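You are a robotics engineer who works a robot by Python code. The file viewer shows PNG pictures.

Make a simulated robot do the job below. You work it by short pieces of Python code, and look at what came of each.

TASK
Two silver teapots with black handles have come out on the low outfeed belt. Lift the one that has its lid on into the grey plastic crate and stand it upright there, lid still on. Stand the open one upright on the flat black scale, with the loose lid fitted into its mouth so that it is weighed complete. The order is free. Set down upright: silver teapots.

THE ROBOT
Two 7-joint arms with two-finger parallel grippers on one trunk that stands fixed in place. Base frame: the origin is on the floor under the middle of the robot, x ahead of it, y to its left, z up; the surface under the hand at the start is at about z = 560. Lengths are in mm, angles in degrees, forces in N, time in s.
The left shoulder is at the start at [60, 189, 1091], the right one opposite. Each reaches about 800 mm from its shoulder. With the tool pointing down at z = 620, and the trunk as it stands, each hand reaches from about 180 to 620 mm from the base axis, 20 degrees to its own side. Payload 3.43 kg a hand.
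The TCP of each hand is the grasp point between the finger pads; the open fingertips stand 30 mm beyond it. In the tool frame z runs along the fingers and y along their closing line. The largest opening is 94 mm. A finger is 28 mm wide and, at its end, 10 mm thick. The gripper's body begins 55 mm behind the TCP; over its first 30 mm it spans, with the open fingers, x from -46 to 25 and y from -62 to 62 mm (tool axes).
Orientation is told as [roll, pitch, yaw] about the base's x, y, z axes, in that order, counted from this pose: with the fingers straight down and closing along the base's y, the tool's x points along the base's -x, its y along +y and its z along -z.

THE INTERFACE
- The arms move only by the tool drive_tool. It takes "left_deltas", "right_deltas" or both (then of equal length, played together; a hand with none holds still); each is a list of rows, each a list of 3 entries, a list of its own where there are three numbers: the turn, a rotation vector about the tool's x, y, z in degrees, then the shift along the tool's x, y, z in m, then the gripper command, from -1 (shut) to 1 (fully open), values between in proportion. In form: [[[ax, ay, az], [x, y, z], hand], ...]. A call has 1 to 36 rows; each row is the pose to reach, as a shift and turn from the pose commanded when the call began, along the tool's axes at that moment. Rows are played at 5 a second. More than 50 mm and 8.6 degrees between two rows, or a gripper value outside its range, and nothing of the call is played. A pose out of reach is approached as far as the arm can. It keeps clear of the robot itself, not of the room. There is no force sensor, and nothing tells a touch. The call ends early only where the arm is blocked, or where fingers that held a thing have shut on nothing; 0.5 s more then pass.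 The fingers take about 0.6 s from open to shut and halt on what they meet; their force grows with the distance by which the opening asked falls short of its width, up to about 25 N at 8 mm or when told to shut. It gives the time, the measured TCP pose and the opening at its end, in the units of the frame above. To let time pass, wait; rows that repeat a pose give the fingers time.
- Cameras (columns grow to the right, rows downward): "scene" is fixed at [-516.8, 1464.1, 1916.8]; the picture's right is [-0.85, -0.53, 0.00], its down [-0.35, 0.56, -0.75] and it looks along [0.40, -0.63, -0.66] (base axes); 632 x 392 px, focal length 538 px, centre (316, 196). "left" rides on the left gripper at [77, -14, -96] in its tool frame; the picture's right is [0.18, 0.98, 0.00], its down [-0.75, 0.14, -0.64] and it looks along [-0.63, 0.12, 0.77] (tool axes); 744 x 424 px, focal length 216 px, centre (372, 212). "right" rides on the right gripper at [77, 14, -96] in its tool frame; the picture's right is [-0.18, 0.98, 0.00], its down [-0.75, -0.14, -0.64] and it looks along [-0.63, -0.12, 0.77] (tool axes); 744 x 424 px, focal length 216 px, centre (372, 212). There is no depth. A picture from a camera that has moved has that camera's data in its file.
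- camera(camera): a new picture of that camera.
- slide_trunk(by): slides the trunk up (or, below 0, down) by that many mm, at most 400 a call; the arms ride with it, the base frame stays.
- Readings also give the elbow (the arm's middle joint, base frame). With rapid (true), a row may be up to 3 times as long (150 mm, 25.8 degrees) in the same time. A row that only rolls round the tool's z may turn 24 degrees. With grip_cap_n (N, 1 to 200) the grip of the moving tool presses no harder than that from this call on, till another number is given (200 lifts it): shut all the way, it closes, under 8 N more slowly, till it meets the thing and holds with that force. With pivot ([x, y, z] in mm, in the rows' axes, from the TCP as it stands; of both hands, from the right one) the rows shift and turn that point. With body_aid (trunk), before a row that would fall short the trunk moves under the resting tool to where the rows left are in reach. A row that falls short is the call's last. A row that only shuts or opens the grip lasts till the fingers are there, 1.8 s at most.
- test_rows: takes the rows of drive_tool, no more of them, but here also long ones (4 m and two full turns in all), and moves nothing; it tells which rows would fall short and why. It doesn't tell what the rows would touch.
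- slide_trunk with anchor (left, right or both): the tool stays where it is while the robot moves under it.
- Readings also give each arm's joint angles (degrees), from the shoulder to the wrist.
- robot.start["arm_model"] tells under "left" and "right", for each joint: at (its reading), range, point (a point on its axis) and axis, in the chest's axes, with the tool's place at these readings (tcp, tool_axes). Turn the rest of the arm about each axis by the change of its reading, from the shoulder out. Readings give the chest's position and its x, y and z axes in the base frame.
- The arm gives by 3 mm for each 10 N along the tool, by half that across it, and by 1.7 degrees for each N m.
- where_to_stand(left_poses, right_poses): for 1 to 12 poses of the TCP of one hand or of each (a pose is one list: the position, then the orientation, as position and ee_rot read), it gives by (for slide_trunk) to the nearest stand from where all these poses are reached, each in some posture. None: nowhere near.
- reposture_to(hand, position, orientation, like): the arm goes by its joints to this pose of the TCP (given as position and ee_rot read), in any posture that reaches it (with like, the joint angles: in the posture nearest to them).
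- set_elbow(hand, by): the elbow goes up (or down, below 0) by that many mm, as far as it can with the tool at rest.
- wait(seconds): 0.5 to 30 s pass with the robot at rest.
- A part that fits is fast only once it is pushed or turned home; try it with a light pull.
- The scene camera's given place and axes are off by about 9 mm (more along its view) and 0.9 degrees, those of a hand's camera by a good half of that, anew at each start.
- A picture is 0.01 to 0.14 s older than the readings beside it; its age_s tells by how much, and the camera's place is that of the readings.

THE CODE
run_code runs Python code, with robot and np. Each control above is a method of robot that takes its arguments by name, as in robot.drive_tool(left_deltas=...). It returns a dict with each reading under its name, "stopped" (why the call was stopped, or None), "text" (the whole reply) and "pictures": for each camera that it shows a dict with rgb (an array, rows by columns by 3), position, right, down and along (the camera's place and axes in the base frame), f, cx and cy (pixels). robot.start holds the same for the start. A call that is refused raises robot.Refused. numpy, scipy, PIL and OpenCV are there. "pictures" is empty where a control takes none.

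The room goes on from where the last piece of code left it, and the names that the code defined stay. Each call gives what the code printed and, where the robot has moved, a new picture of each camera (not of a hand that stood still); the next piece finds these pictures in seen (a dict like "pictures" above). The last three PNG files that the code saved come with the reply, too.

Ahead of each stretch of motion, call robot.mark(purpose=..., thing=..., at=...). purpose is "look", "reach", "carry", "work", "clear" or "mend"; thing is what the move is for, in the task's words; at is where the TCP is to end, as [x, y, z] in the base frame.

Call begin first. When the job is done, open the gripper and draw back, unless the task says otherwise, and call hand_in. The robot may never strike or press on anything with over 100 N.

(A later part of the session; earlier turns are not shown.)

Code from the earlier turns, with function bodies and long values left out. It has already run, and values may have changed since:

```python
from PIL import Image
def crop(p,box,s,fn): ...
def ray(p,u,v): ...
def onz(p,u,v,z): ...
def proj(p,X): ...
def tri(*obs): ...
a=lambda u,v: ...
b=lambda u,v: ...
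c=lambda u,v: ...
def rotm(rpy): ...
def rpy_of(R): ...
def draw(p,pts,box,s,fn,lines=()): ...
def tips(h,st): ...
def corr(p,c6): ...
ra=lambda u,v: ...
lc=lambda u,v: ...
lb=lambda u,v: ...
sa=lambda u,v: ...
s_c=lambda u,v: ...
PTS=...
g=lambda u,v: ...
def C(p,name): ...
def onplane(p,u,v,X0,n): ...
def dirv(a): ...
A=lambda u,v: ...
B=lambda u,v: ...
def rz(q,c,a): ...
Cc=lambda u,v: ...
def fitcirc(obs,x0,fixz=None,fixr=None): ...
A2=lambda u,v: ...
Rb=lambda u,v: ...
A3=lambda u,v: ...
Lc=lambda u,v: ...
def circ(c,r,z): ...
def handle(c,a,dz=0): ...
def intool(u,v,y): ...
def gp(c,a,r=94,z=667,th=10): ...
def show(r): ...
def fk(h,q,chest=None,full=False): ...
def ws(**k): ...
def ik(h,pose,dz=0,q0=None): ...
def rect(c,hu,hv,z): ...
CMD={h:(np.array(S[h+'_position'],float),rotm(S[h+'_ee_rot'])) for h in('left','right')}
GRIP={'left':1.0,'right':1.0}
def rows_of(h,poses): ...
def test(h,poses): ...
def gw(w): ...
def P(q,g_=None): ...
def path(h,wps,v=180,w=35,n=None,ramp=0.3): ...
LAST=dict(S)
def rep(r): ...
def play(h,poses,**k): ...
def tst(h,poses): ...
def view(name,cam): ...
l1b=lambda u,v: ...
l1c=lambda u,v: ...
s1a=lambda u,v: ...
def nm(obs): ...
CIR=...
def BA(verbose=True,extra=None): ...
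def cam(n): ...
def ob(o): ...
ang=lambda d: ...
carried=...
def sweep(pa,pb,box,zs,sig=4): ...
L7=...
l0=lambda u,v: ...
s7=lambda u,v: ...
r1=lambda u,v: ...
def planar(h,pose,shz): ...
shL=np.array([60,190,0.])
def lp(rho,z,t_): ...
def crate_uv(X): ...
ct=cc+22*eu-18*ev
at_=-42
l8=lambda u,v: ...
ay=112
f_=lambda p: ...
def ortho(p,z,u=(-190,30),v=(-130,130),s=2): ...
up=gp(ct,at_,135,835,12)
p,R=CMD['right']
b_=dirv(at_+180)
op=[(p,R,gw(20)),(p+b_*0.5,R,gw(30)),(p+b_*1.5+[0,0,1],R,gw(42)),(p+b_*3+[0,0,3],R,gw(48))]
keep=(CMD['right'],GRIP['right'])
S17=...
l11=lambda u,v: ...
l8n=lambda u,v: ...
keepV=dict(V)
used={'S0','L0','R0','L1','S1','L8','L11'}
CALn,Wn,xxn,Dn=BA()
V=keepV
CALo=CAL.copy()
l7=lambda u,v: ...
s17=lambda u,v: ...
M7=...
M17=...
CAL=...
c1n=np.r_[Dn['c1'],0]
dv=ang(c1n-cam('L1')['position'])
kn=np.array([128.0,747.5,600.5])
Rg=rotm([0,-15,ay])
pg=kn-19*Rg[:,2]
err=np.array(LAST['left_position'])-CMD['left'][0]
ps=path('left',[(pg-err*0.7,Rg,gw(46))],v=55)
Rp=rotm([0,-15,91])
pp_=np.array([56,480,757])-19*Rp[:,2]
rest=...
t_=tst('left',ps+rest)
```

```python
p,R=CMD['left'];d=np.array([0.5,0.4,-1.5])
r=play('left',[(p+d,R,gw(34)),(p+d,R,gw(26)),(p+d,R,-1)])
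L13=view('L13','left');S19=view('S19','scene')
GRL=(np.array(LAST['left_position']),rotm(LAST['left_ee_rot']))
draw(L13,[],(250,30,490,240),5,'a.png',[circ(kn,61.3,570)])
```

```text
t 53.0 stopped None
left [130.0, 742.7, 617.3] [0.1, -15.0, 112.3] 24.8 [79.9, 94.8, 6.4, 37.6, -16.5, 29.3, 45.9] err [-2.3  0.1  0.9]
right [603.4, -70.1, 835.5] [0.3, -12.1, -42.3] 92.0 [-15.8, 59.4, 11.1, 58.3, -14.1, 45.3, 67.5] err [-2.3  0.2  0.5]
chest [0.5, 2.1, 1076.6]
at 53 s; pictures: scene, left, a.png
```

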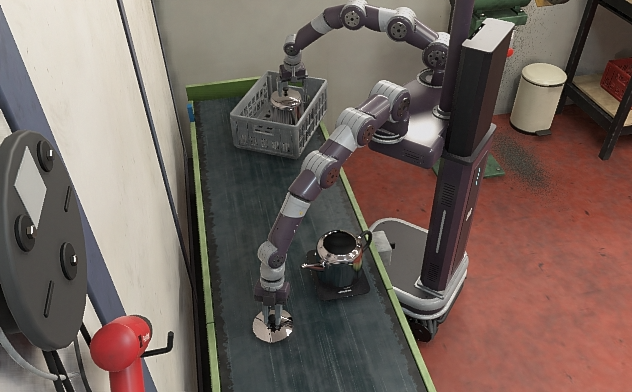

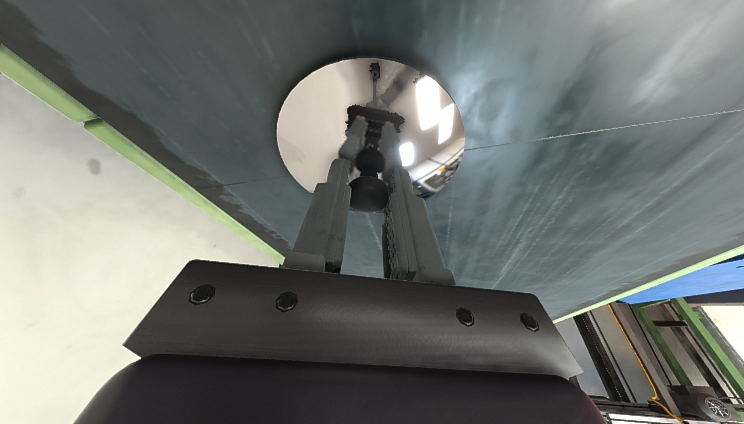

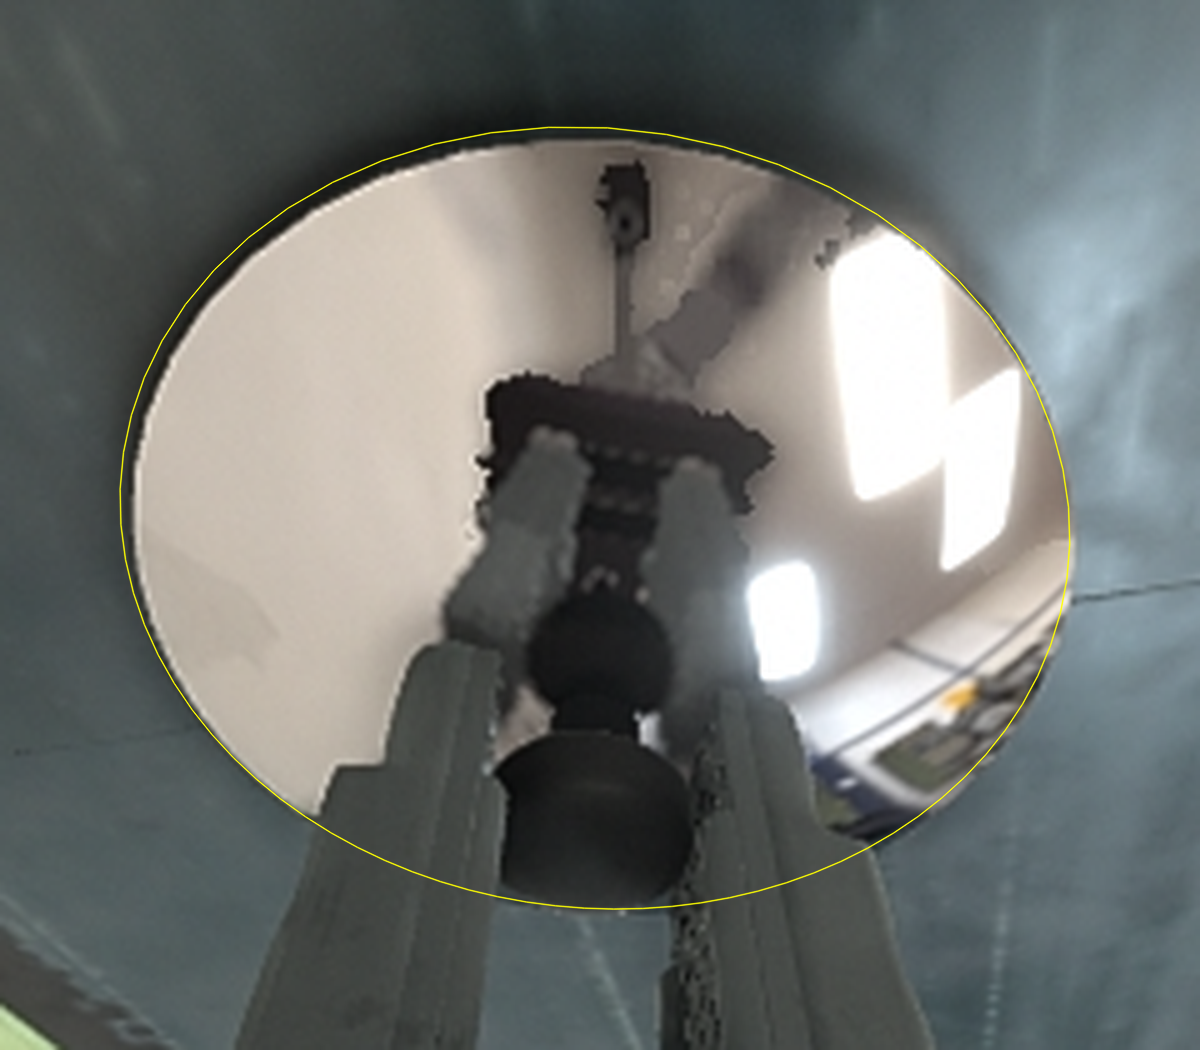

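```python
cm=np.array([56.6,479.8,0])
lid_t=GRL[1].T@(np.array([126.8,748.3,570])-GRL[0]);print(lid_t)
am=ang(cm-shL);Rp=rotm([0,-15,am]);seat=cm+[0,0,727]-Rp@lid_t;print(am,seat)
def inpl(x,y,z): return (np.array([x,y,z],float),rotm([0,-15,ang(np.array([x,y,0])-shL)]),-1)
p,R=CMD['left']
ps=path('left',[(p+[0,-6,75],rotm([0,-15,110]),-1),(np.array([124,700,790.]),rotm([0,-15,92]),-1),inpl(108,640,812),inpl(82,560,814),(seat+[0,0,27],Rp,-1)],v=140,w=30,ramp=0.22)
t_=tst('left',ps+[(seat-[0,0,6],Rp,-1)]);print(len(ps),t_)
if 'every' in t_:
    robot.mark(purpose='carry',thing='loose lid',at=[float(x) for x in seat])
    r=play('left',ps)
    L14=view('L14','left');S20=view('S20','scene')
    lidl=carried(circ([126.8,748.3],61,570),GRL)
    draw(L14,[],(220,0,520,260),4,'a.png',[lidl,circ(cm,52,724)])
    draw(S20,[],(295,205,380,300),11,'b.png',[lidl,circ(cm,50.2,724)])
    print(lidl[:-1].mean(0))
```

```text
[ 6.1  0.8 47.3]
90.6721763735737 [ 57.4 473.4 774.3]
20 every row is in reach
t 57.4 stopped None
left [56.7, 472.7, 802.6] [0.3, -15.1, 90.7] 24.3 [90.7, 21.9, 39.5, 123.0, 0.7, -19.7, -0.7] err [-0.7 -0.7  1.3]
right [603.3, -70.1, 835.4] [0.3, -12.1, -42.3] 92.0 [-15.9, 59.0, 13.6, 56.0, -14.1, 45.5, 67.6] err [-2.4  0.2  0.4]
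chest [0.6, 1.3, 1081.2]
[ 55.6 479.2 755.3]
at 57 s; pictures: scene, left, a.png, b.png
```

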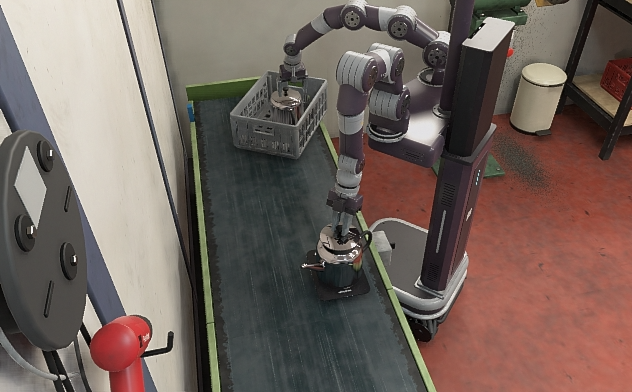

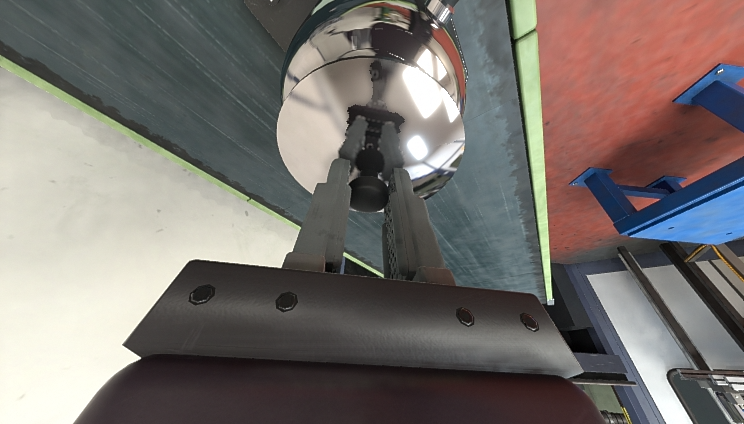

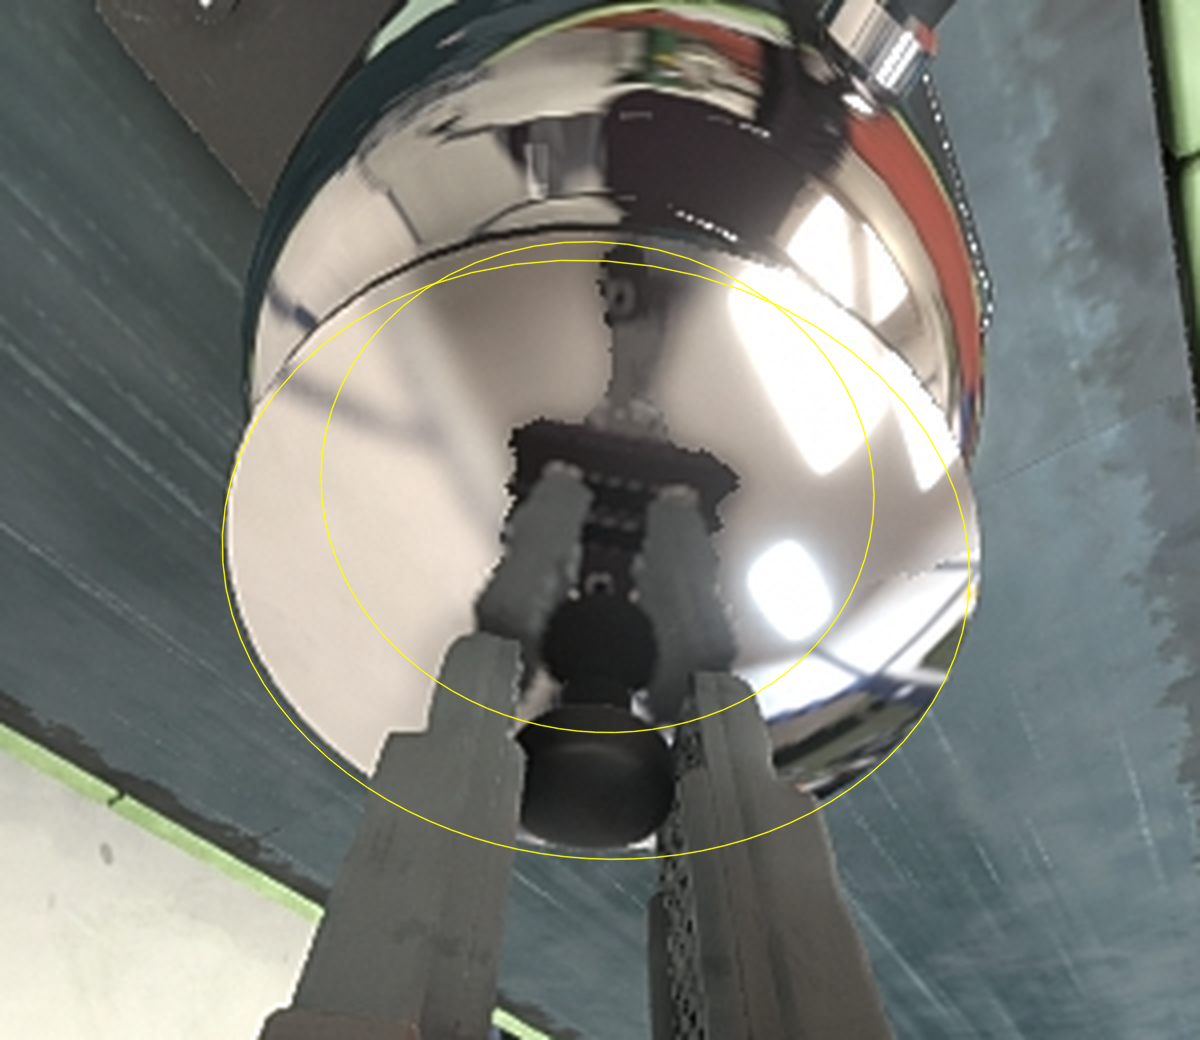

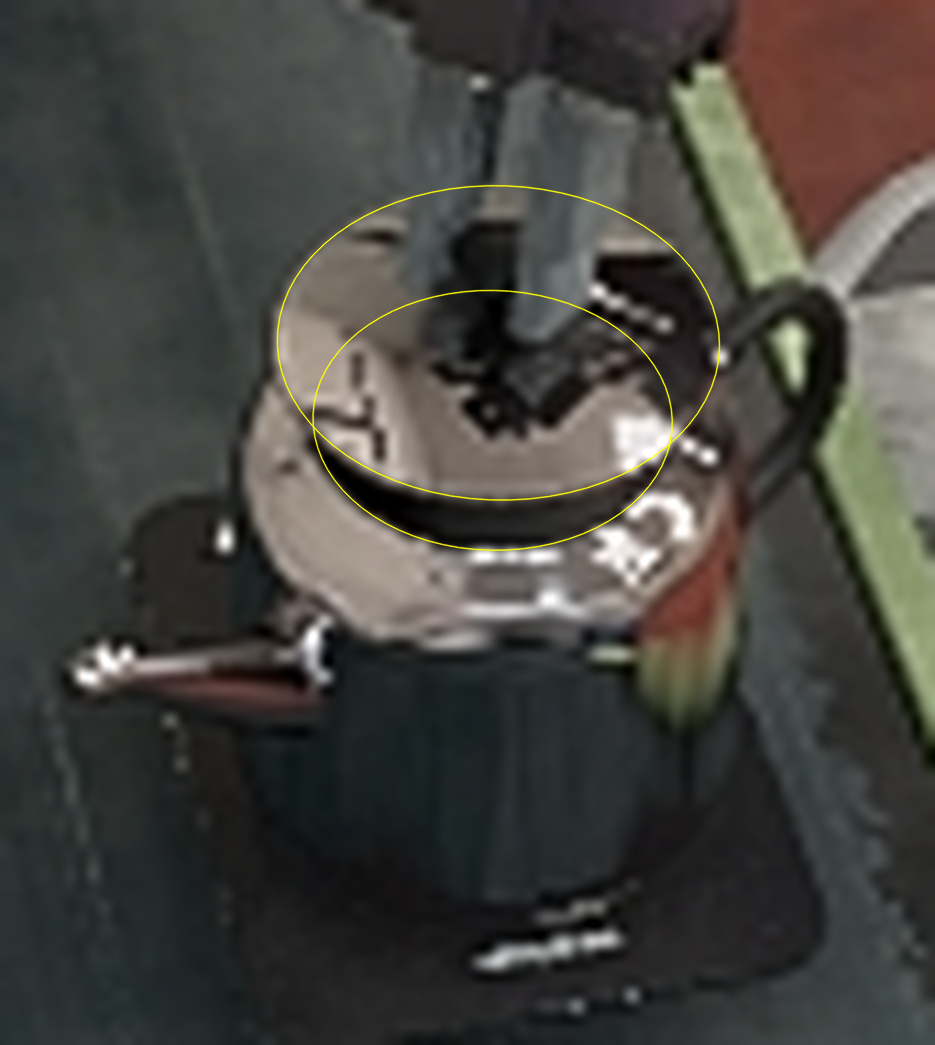

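```python
r=robot.camera(camera='left');print(r['text']);print(r['pictures']['left']['position'],V['L14'][0]['position'])
for n in ('L0','L1','L3','L7','L11','L12','L13','L14'):
    p_,_,R_,t_=V[n];print(n,R_.T@(p_['position']-t_),np.round(R_.T@p_['along'],4).tolist())
l14=lambda u,v:(L14,220+u/4,v/4)
rim14=[l14(*q) for q in [(228,520),(245,425),(290,355),(350,303),(420,262),(500,240),(580,232),(700,243),(800,285),(900,365),(955,445),(980,550),(965,640),(920,720),(300,718),(250,635)]]
print('lid in L14',fitcirc(rim14,[56,479,755,61],fixr=61.3))
l13=lambda u,v:(L13,250+u/5,30+v/5)
rim13=[l13(*q) for q in [(133,505),(160,385),(230,280),(340,195),(470,151),(590,139),(720,158),(890,230),(980,315),(1045,420),(1072,540),(1055,650),(290,792),(200,705),(150,610)]]
print('lid in L13',fitcirc(rim13,[127,748,570,61],fixr=61.3))
s20=lambda u,v:(S20,295+u/11,205+v/11)
print('lid in S20',fitcirc([s20(*q) for q in [(277,340),(300,265),(360,212),(490,182),(630,215),(690,268),(718,340),(690,430),(620,478),(500,500),(400,482),(320,432)]],[56,479,755,61],fixz=755))
draw(L14,[],(220,0,520,160),5,'a.png',[circ(cm,73,690),circ(cm,73,670),handle(cm,70.3,18)[:3]])
```

```text
taken
[ 71.4 372.8 874.3] [ 71.4 372.8 874.3]
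L0 [ 75.6 -14.8 -95.7] [-0.6318, 0.119, 0.7659]
L1 [ 76.4 -14.5 -96. ] [-0.6309, 0.1174, 0.7669]
L3 [ 78.7 -11.7 -94.9] [-0.6324, 0.1176, 0.7657]
L7 [ 78.4 -14.3 -94.6] [-0.6319, 0.1191, 0.7658]
L11 [ 77.8 -15.8 -98.1] [-0.6316, 0.1178, 0.7663]
L12 [ 76.  -15.3 -96.3] [-0.631, 0.1207, 0.7664]
L13 [ 75.7 -13.2 -96.6] [-0.6312, 0.1173, 0.7667]
L14 [ 77.9 -13.  -95.4] [-0.6323, 0.118, 0.7658]
lid in L14 (array([ 54.9, 477.1, 753.8,  61.3]), array([-0.5,  0.2,  0.2,  0. ,  0.3,  0.1,  0. ,  0.3, -0.1, -0.4, -0.2,
       -0.1,  0. ,  0.3,  0.4, -0.5]))
lid in L13 (array([126.3, 748.2, 568.4,  61.3]), array([ 0.3,  0.1, -0. ,  0.2, -0. , -0. , -0.2, -0.1, -0.4, -0.3,  0.2,
        0.7, -0.9,  0.2,  0.4]))
lid in S20 (array([ 55.9, 478.7, 755. ,  61.5]), array([-0.5,  0.2,  0.9,  0.2, -0. , -1. , -0.7,  1.1,  0.7, -0.1, -0.2,
       -0.6]))
at 57 s; pictures: a.png
```

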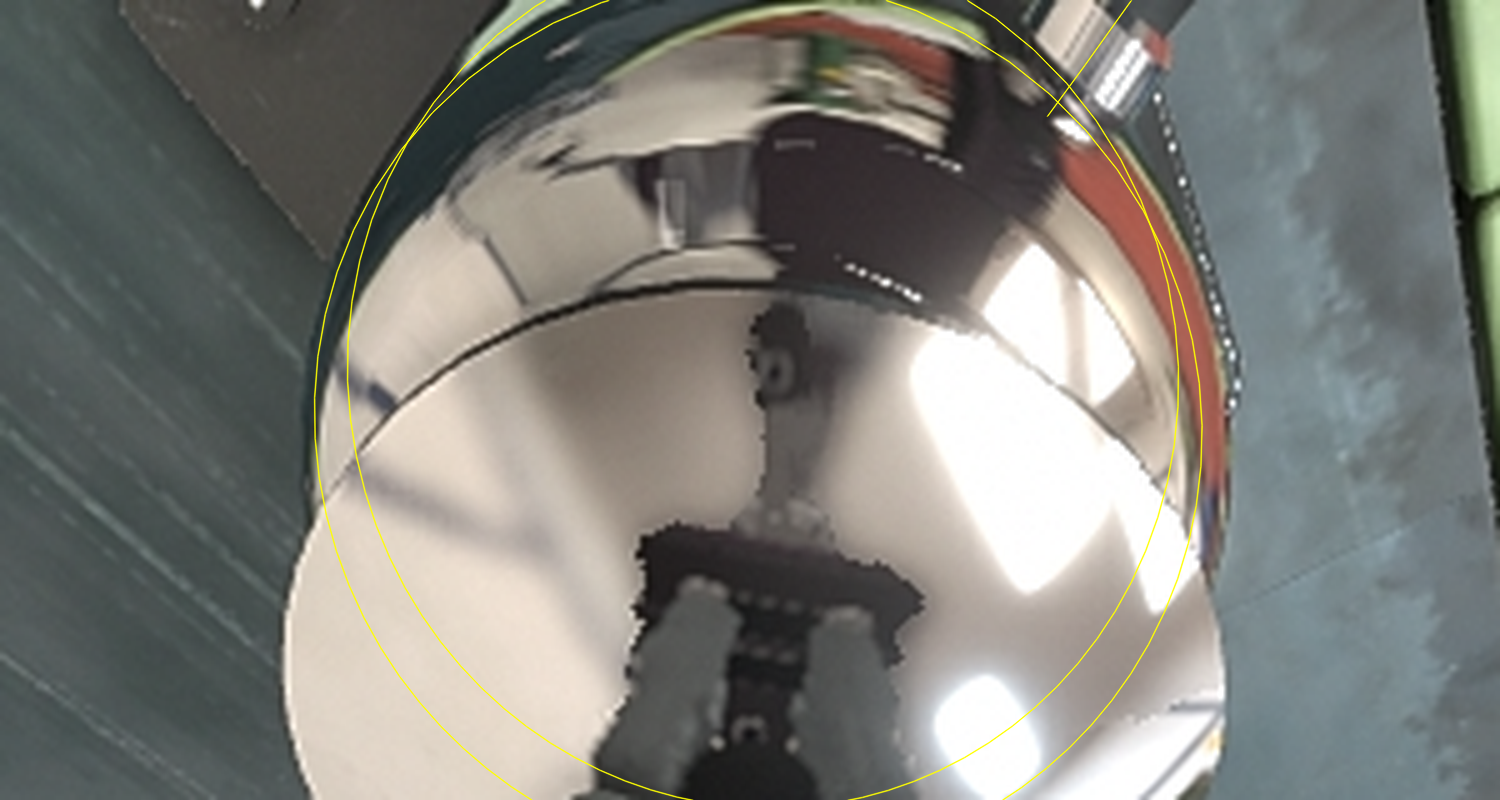

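```python
p,R=CMD['left'];hover=p.copy()
ps=path('left',[(p+[0.7,0.6,-10],R,-1),(p+[0.7,0.6,-23],R,-1)],v=26)
r=play('left',ps)
L15=view('L15','left');S21=view('S21','scene')
def side(A_,B_,box,s,fn):
    ims=[np.array(Image.fromarray(x['rgb']).crop(box).resize((int((box[2]-box[0])*s),int((box[3]-box[1])*s)),Image.LANCZOS)) for x in (A_,B_)]
    Image.fromarray(np.hstack(ims)).save(fn)
side(L14,L15,(250,0,490,240),3.4,'a.png')
draw(S21,[],(295,205,380,300),11,'b.png',[circ(cm,61.3,732)])
```

```text
t 59.2 stopped None
left [57.2, 473.8, 779.4] [0.0, -15.3, 90.8] 24.3 [90.8, 26.3, 41.7, 119.6, -0.3, -23.0, 0.3] err [-0.9 -0.2  1.1]
right [603.3, -70.2, 835.5] [0.3, -12.1, -42.3] 92.0 [-15.9, 59.0, 13.6, 56.0, -14.1, 45.5, 67.5] err [-2.4  0.1  0.5]
chest [0.6, 1.3, 1081.2]
at 59 s; pictures: scene, left, a.png, b.png
```

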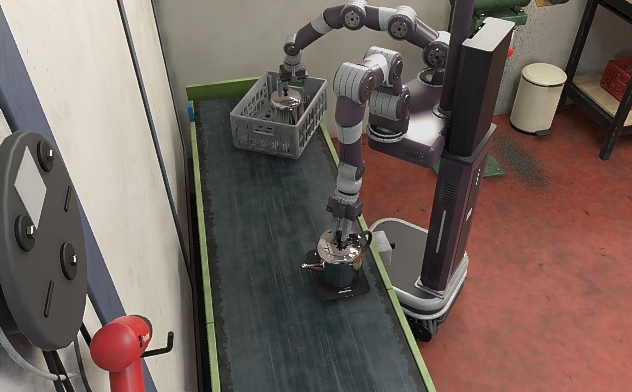

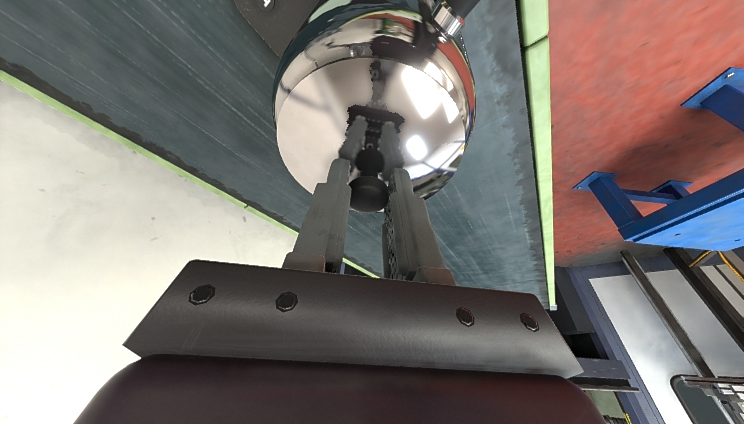

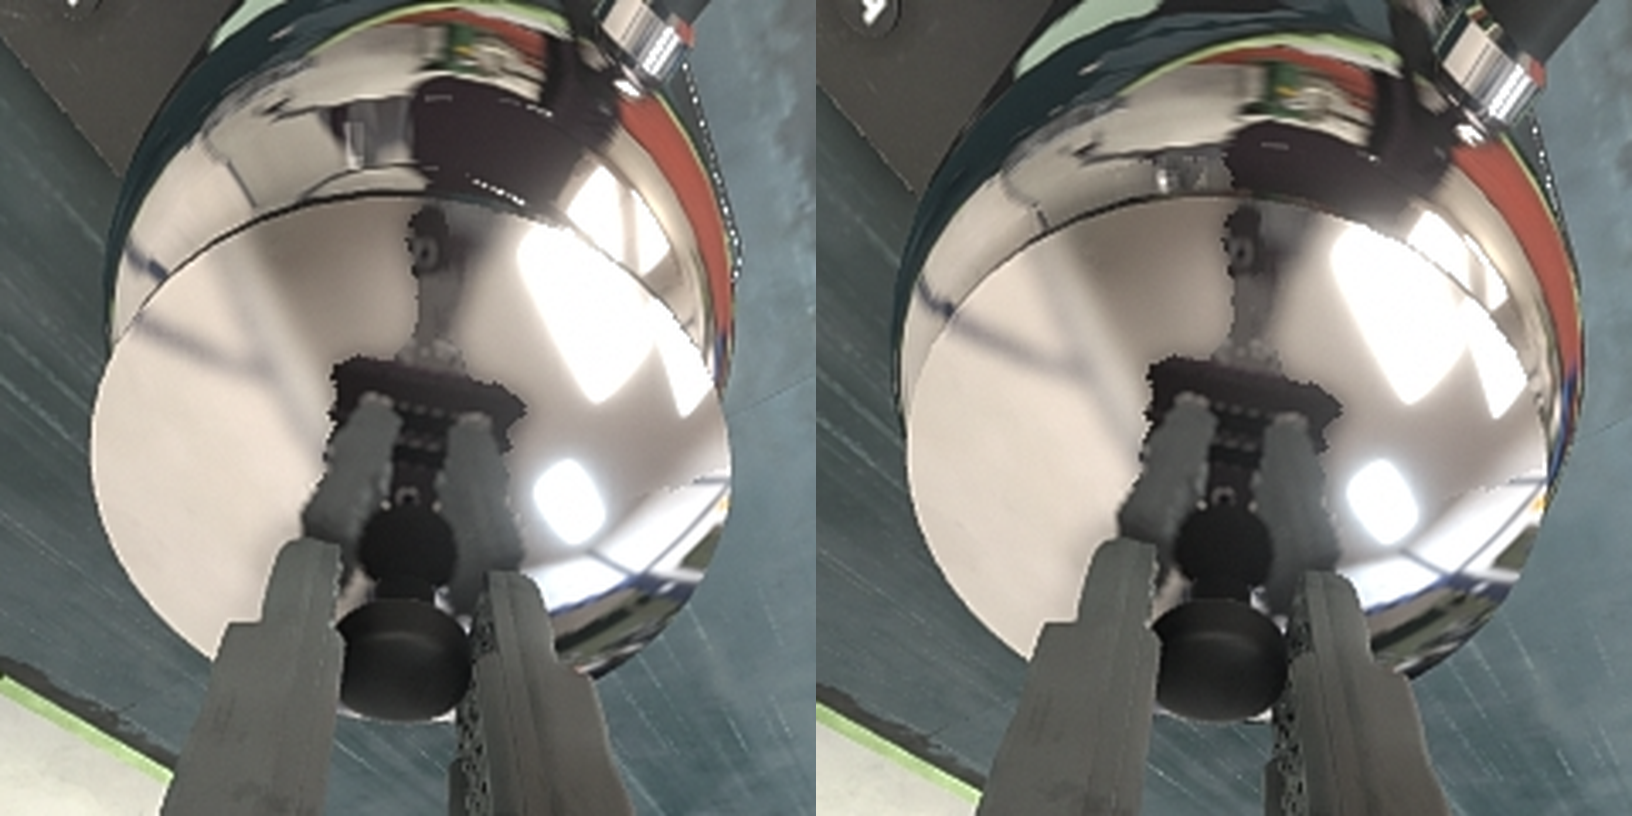

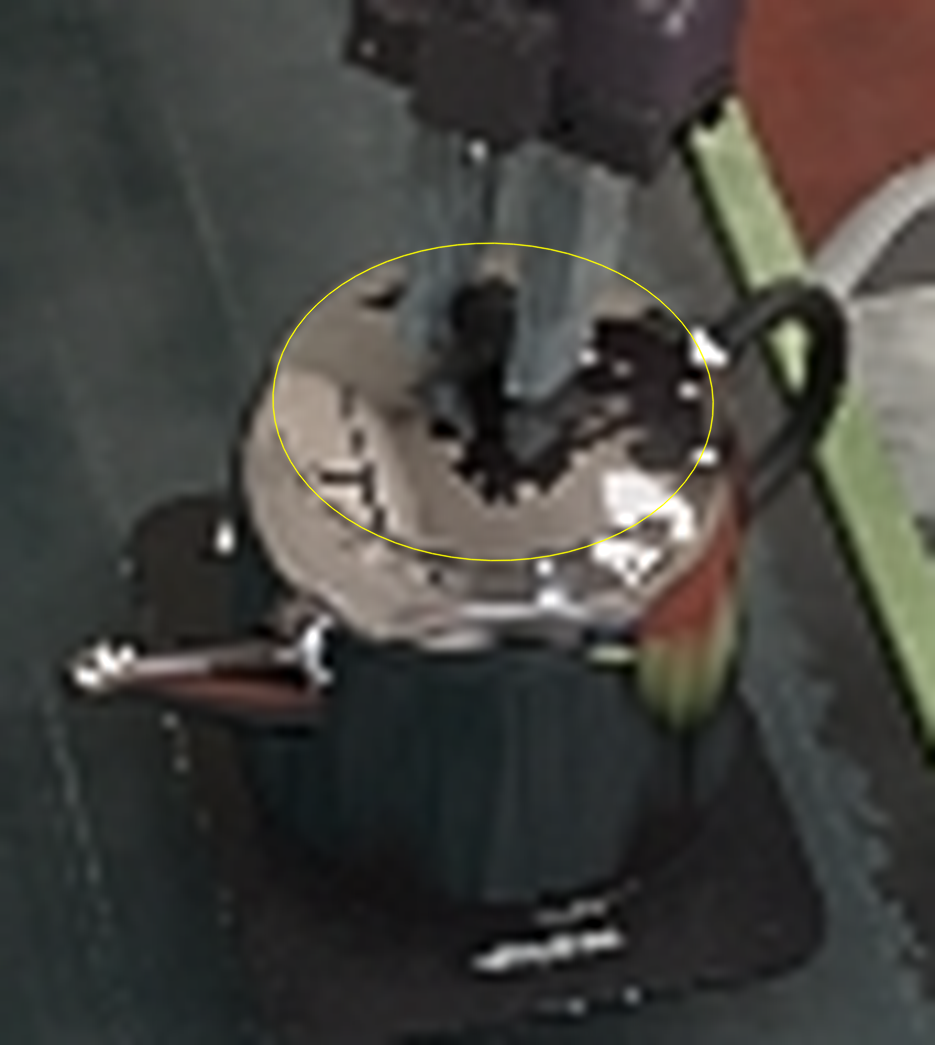

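```python
p,R=CMD['left']
robot.mark(purpose='work',thing='loose lid, pressed into the mouth',at=[float(x) for x in p+[0,0,-5]])
ps=path('left',[(p+[0,0,-9],R,-1)],v=16)
r=play('left',ps)
L16=view('L16','left');S22=view('S22','scene')
side(L15,L16,(250,0,490,240),3.4,'a.png')
side(S21,S22,(295,205,380,300),9,'b.png')
print(V['L14'][0]['position'],V['L15'][0]['position'],V['L16'][0]['position'])
```

```text
t 60.3 stopped None
left [57.3, 474.2, 775.0] [-0.1, -15.6, 90.8] 24.7 [90.9, 27.4, 42.2, 118.8, -0.4, -23.8, 0.3] err [-0.8  0.2  5.7]
right [603.4, -70.8, 835.2] [0.3, -12.1, -42.3] 92.0 [-15.9, 59.1, 13.6, 56.0, -14.1, 45.5, 67.6] err [-2.3 -0.5  0.2]
chest [1.2, 0.7, 1080.9]
[ 71.4 372.8 874.3] [ 72.3 373.6 853. ] [ 72.1 371.8 846.6]
at 60 s; pictures: scene, left, a.png, b.png
```

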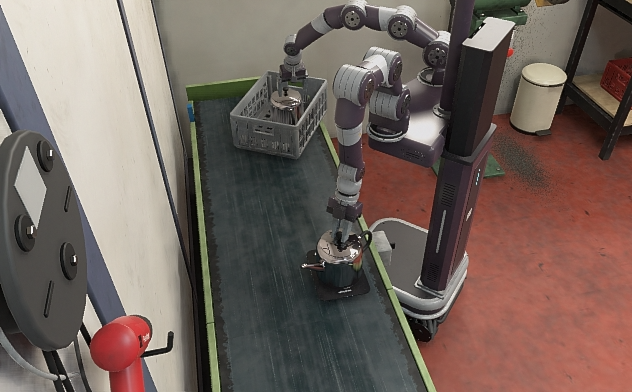

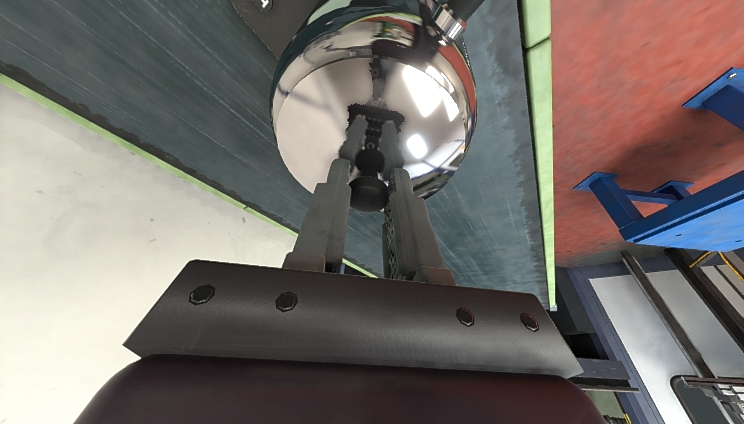

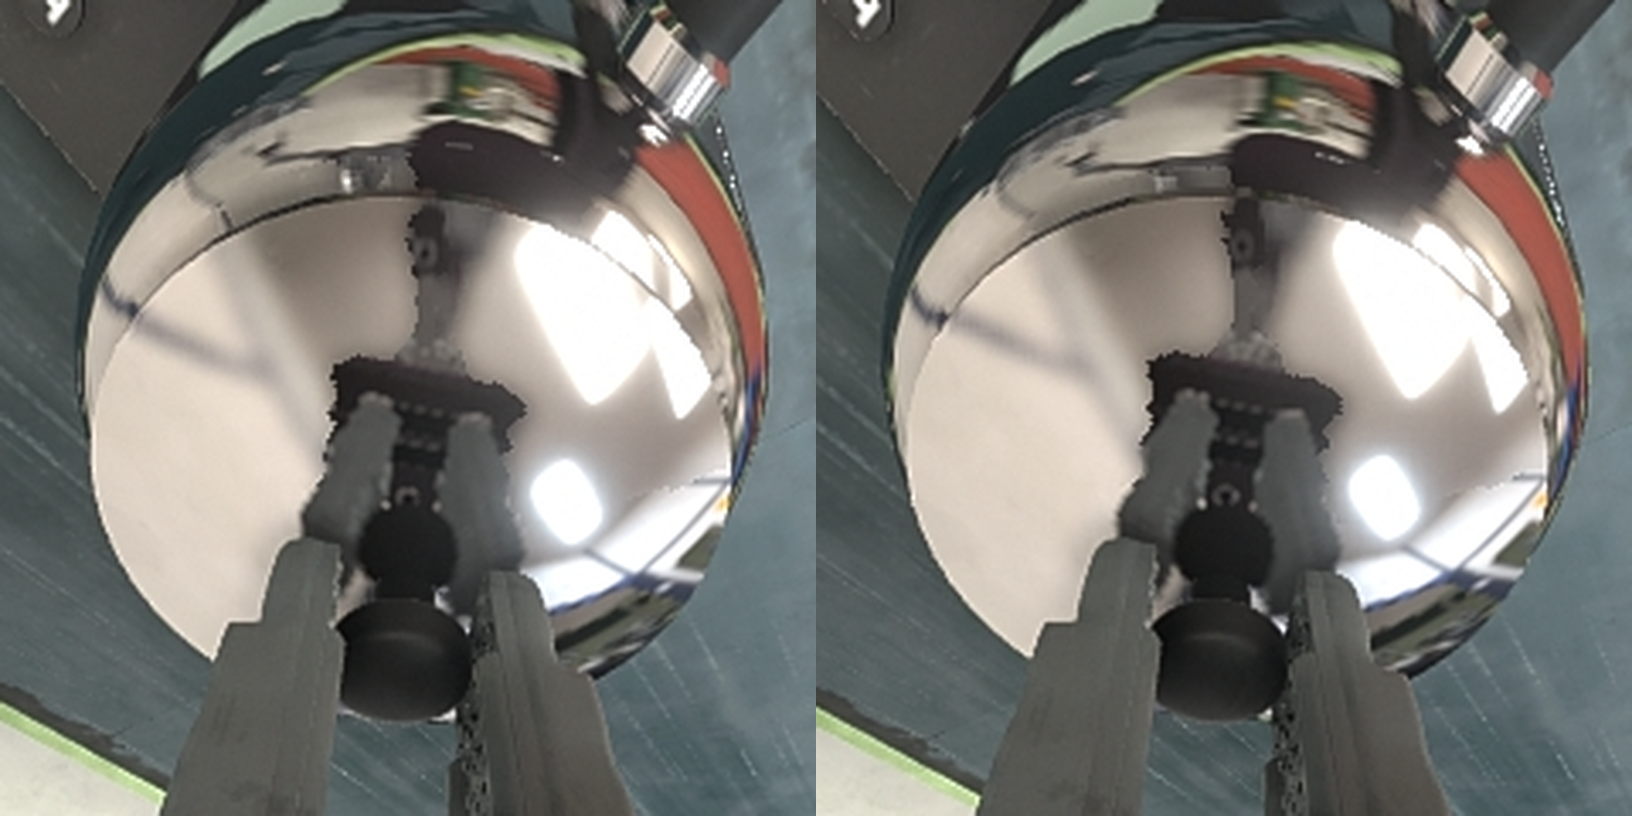

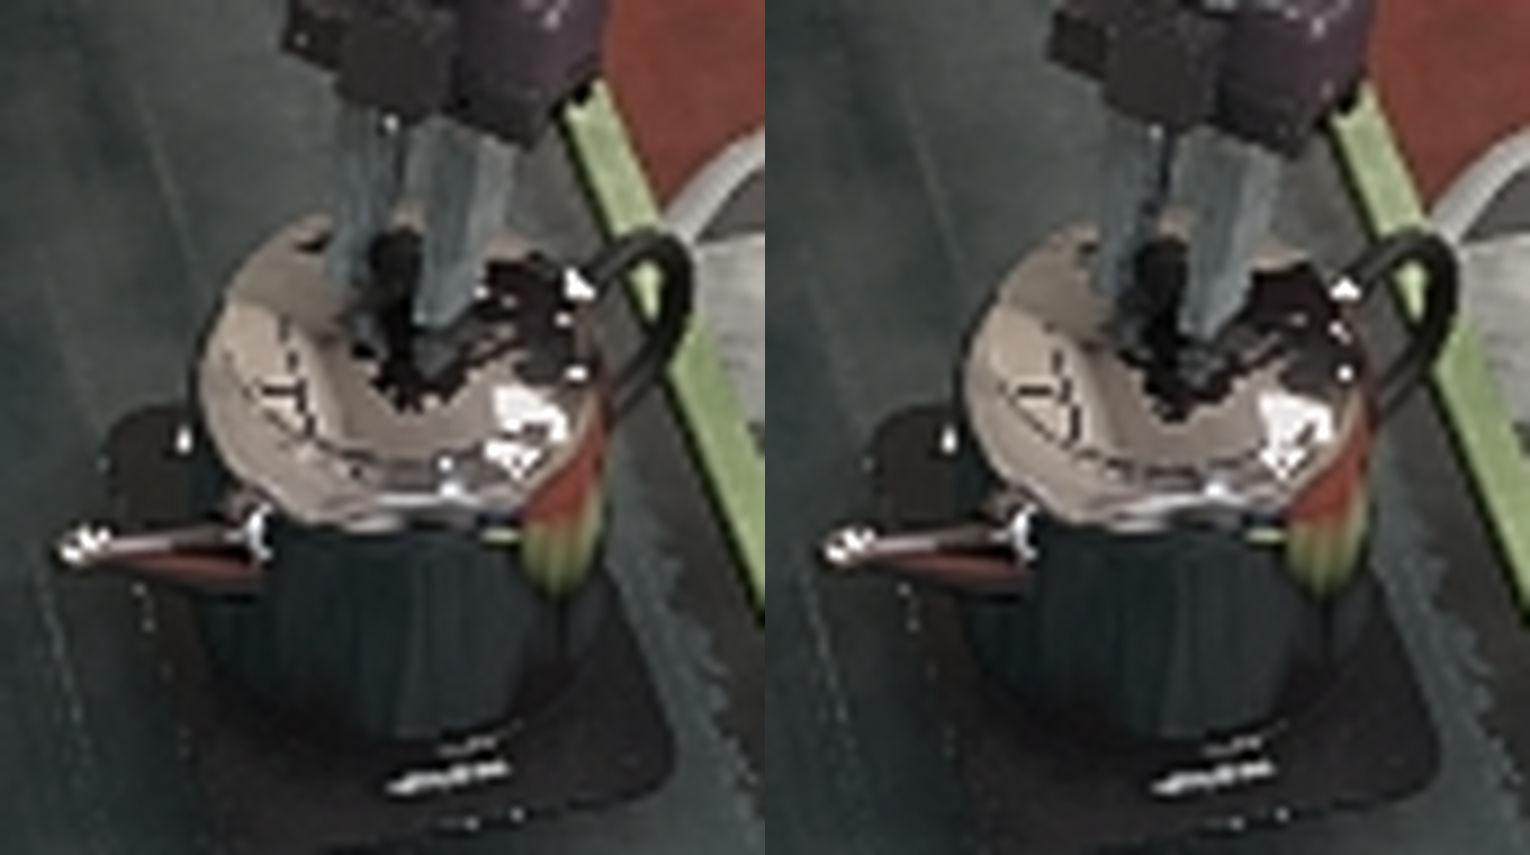

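```python
p,R=CMD['left']
up=[58,448,868,0,-3,am]
robot.mark(purpose='clear',thing='loose lid',at=[float(x) for x in up[:3]])
q=p+[0,0,4.0]
op=[(p+[0,0,2.5],R,-1),(q,R,-1),(q,R,gw(27)),(q,R,gw(38)),(q+[0,0,2],R,gw(50))]
keep=(CMD['left'],GRIP['left']);CMD['left']=op[-1][:2];GRIP['left']=op[-1][2]
ps=op+path('left',[(q+[0,-6,40],rotm([0,-12,am]),gw(70)),P(up,1.0)],v=100)
CMD['left'],GRIP['left']=keep
t_=tst('left',ps);print(len(ps),t_)
if 'every' in t_:
    r=play('left',ps)
    L17=view('L17','left');S23=view('S23','scene');R11=view('R11','right')
    draw(L17,[],(240,0,500,200),5,'a.png',[circ(cm,61.3,726.8)])
    crop(L17,(240,0,500,200),5,'c.png')
    side(cam('S0'),S23,(215,50,385,360),3.6,'b.png')
```

```text
12 every row is in reach
t 63.0 stopped None
left [57.8, 446.9, 869.6] [0.1, -3.2, 90.8] 92.3 [90.8, 11.9, 28.5, 129.0, -0.5, 7.5, 0.5] err [-0.2 -1.1  1.6]
right [603.4, -70.1, 835.4] [0.3, -12.1, -42.3] 92.0 [-15.9, 59.0, 13.6, 56.0, -14.1, 45.6, 67.6] err [-2.3  0.2  0.4]
chest [0.3, 0.9, 1082.1]
at 63 s; pictures: scene, left, a.png, c.png, b.png
```

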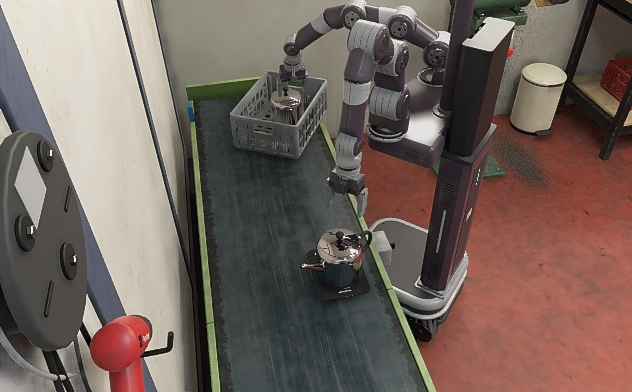

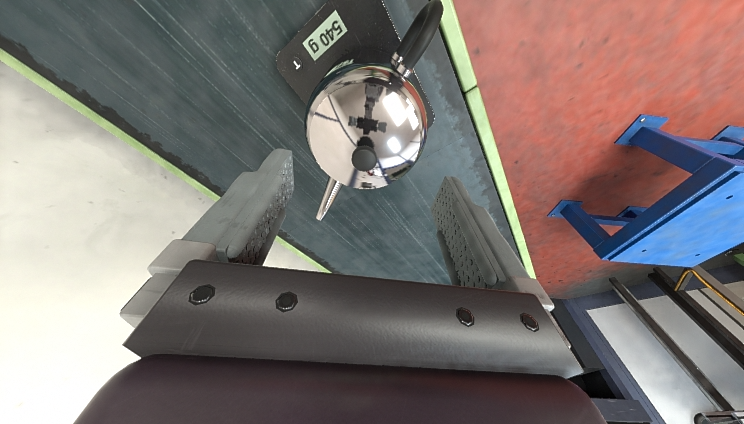

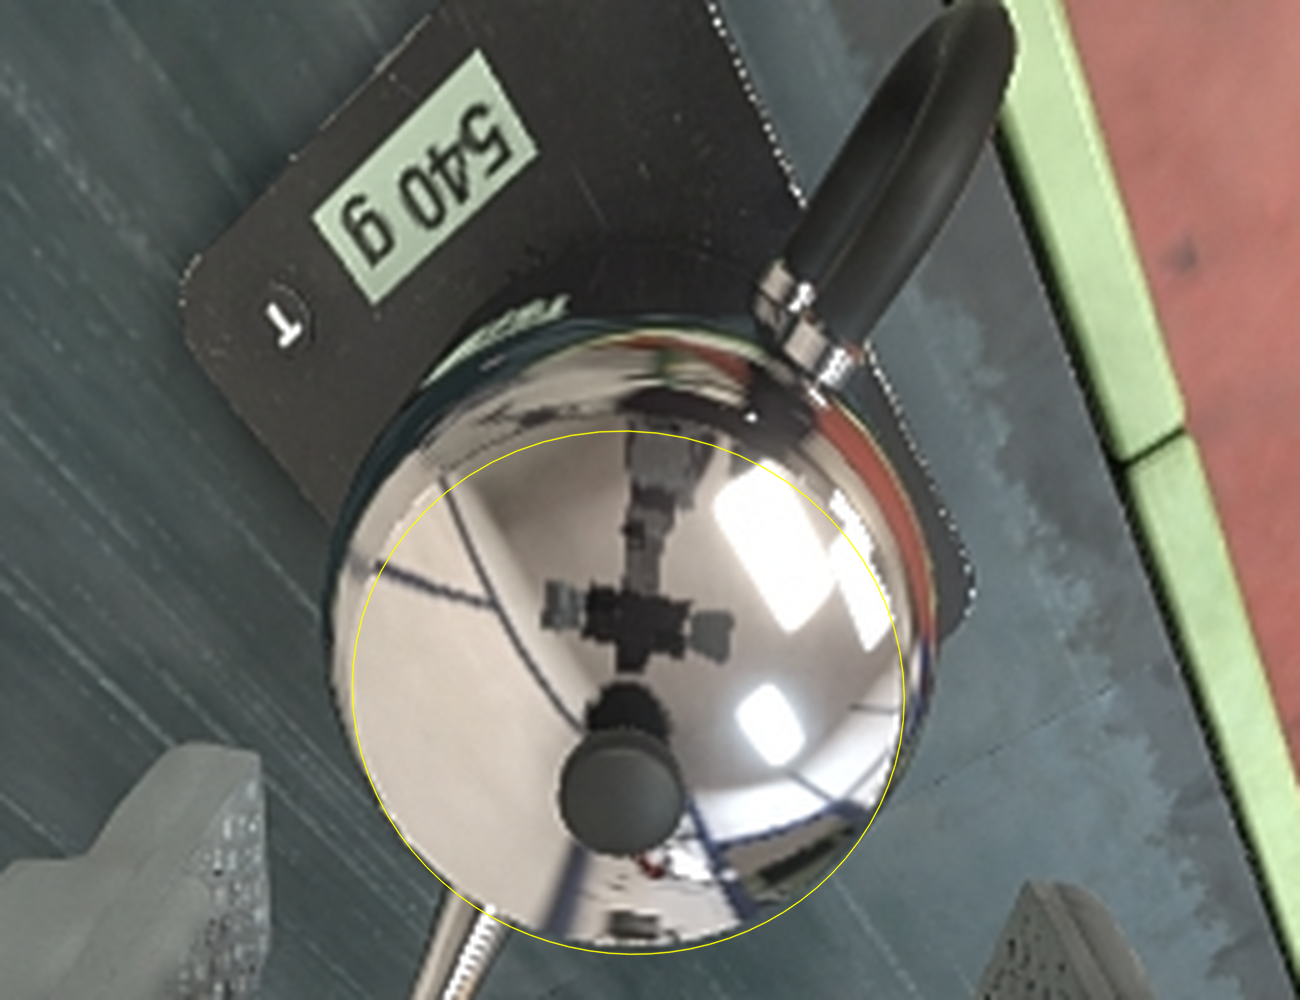

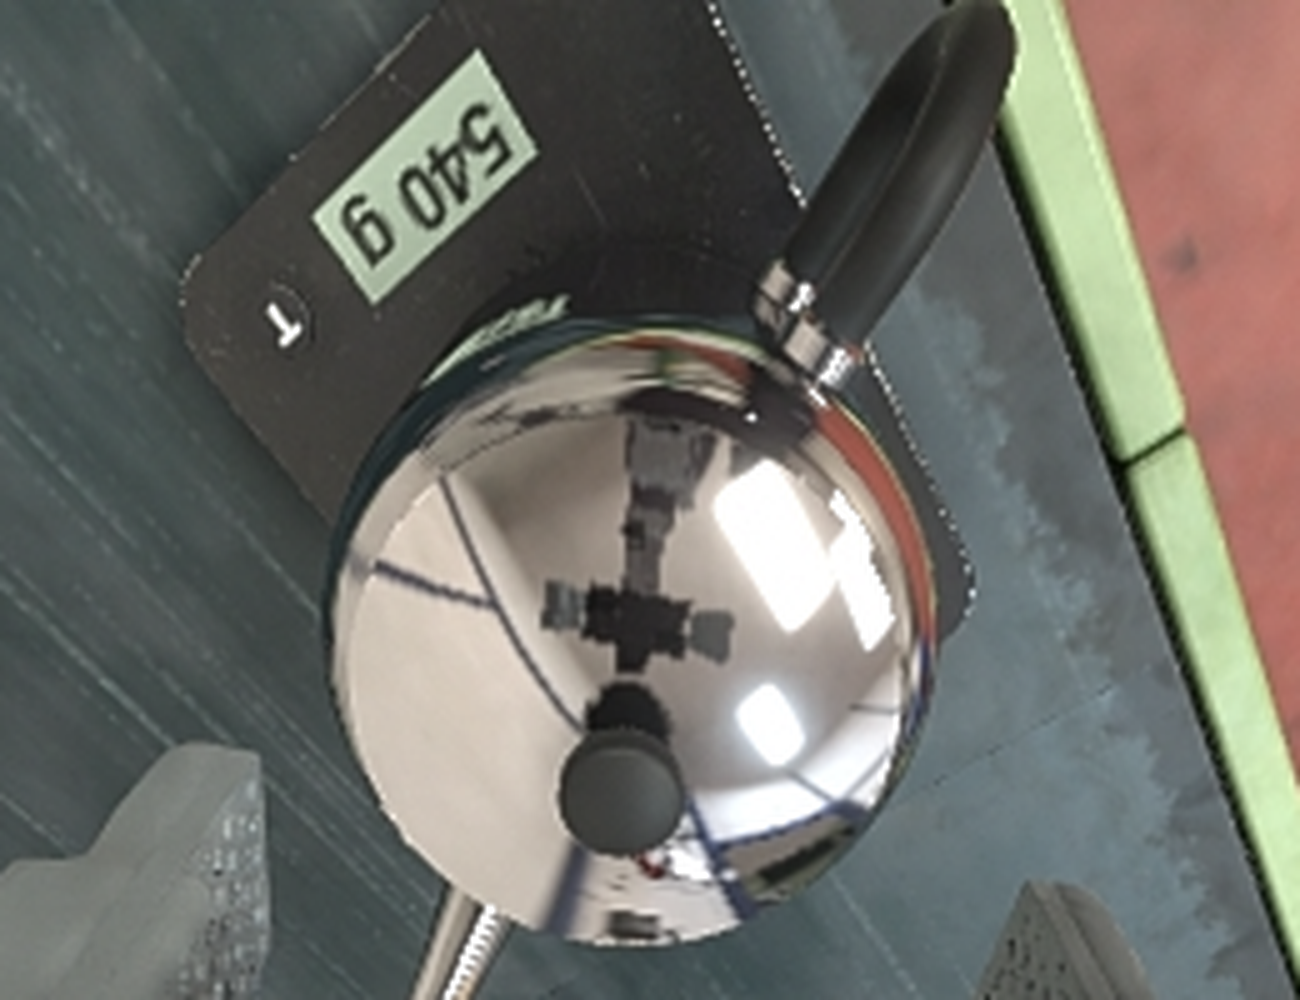

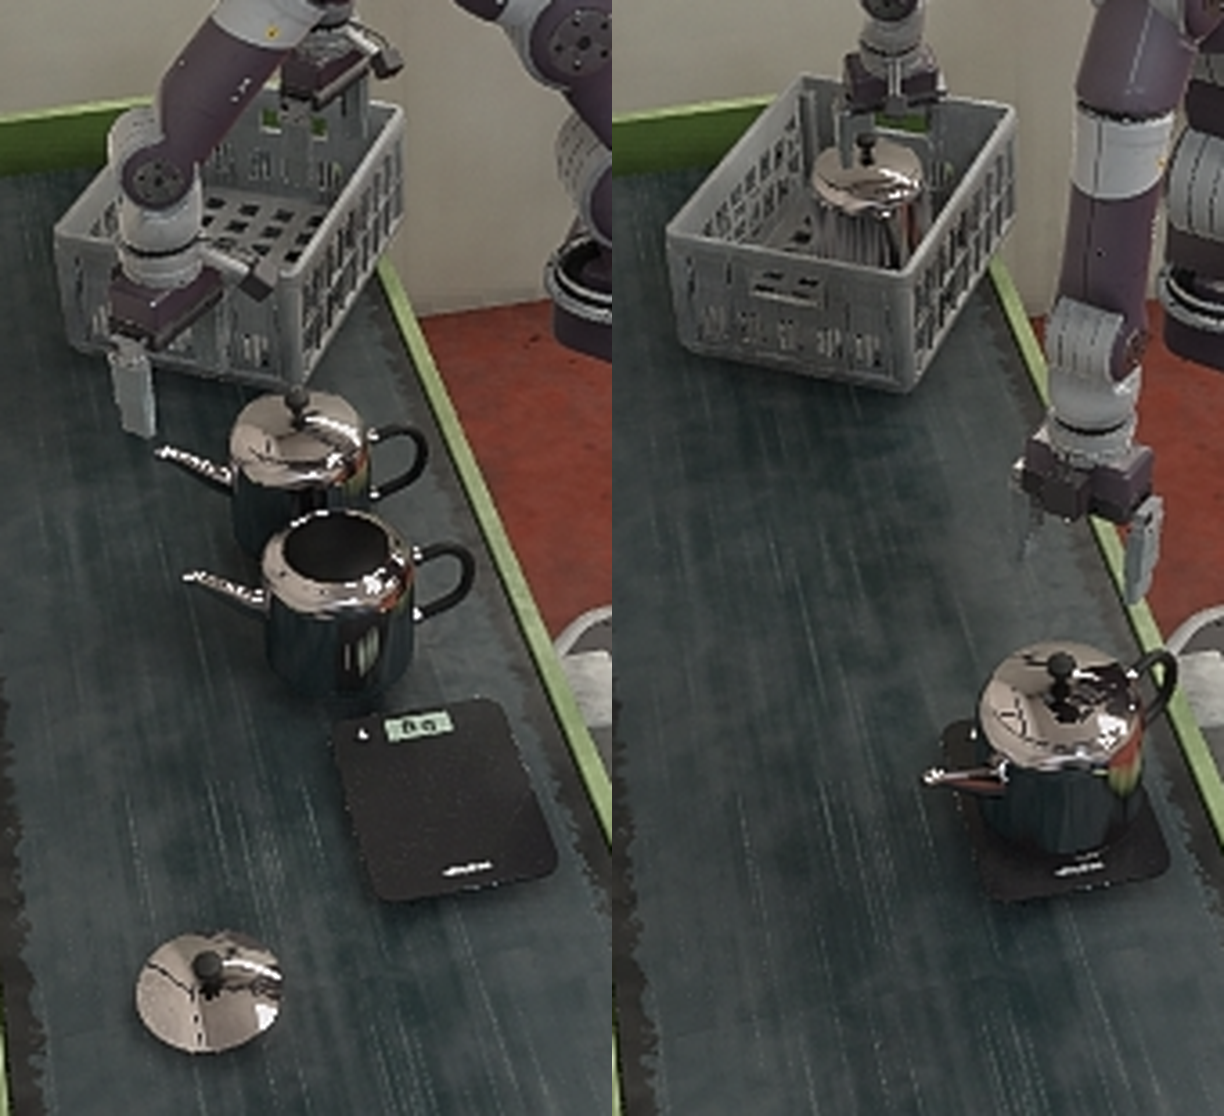

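Request:
hand_in()

```text
Handed in.
```

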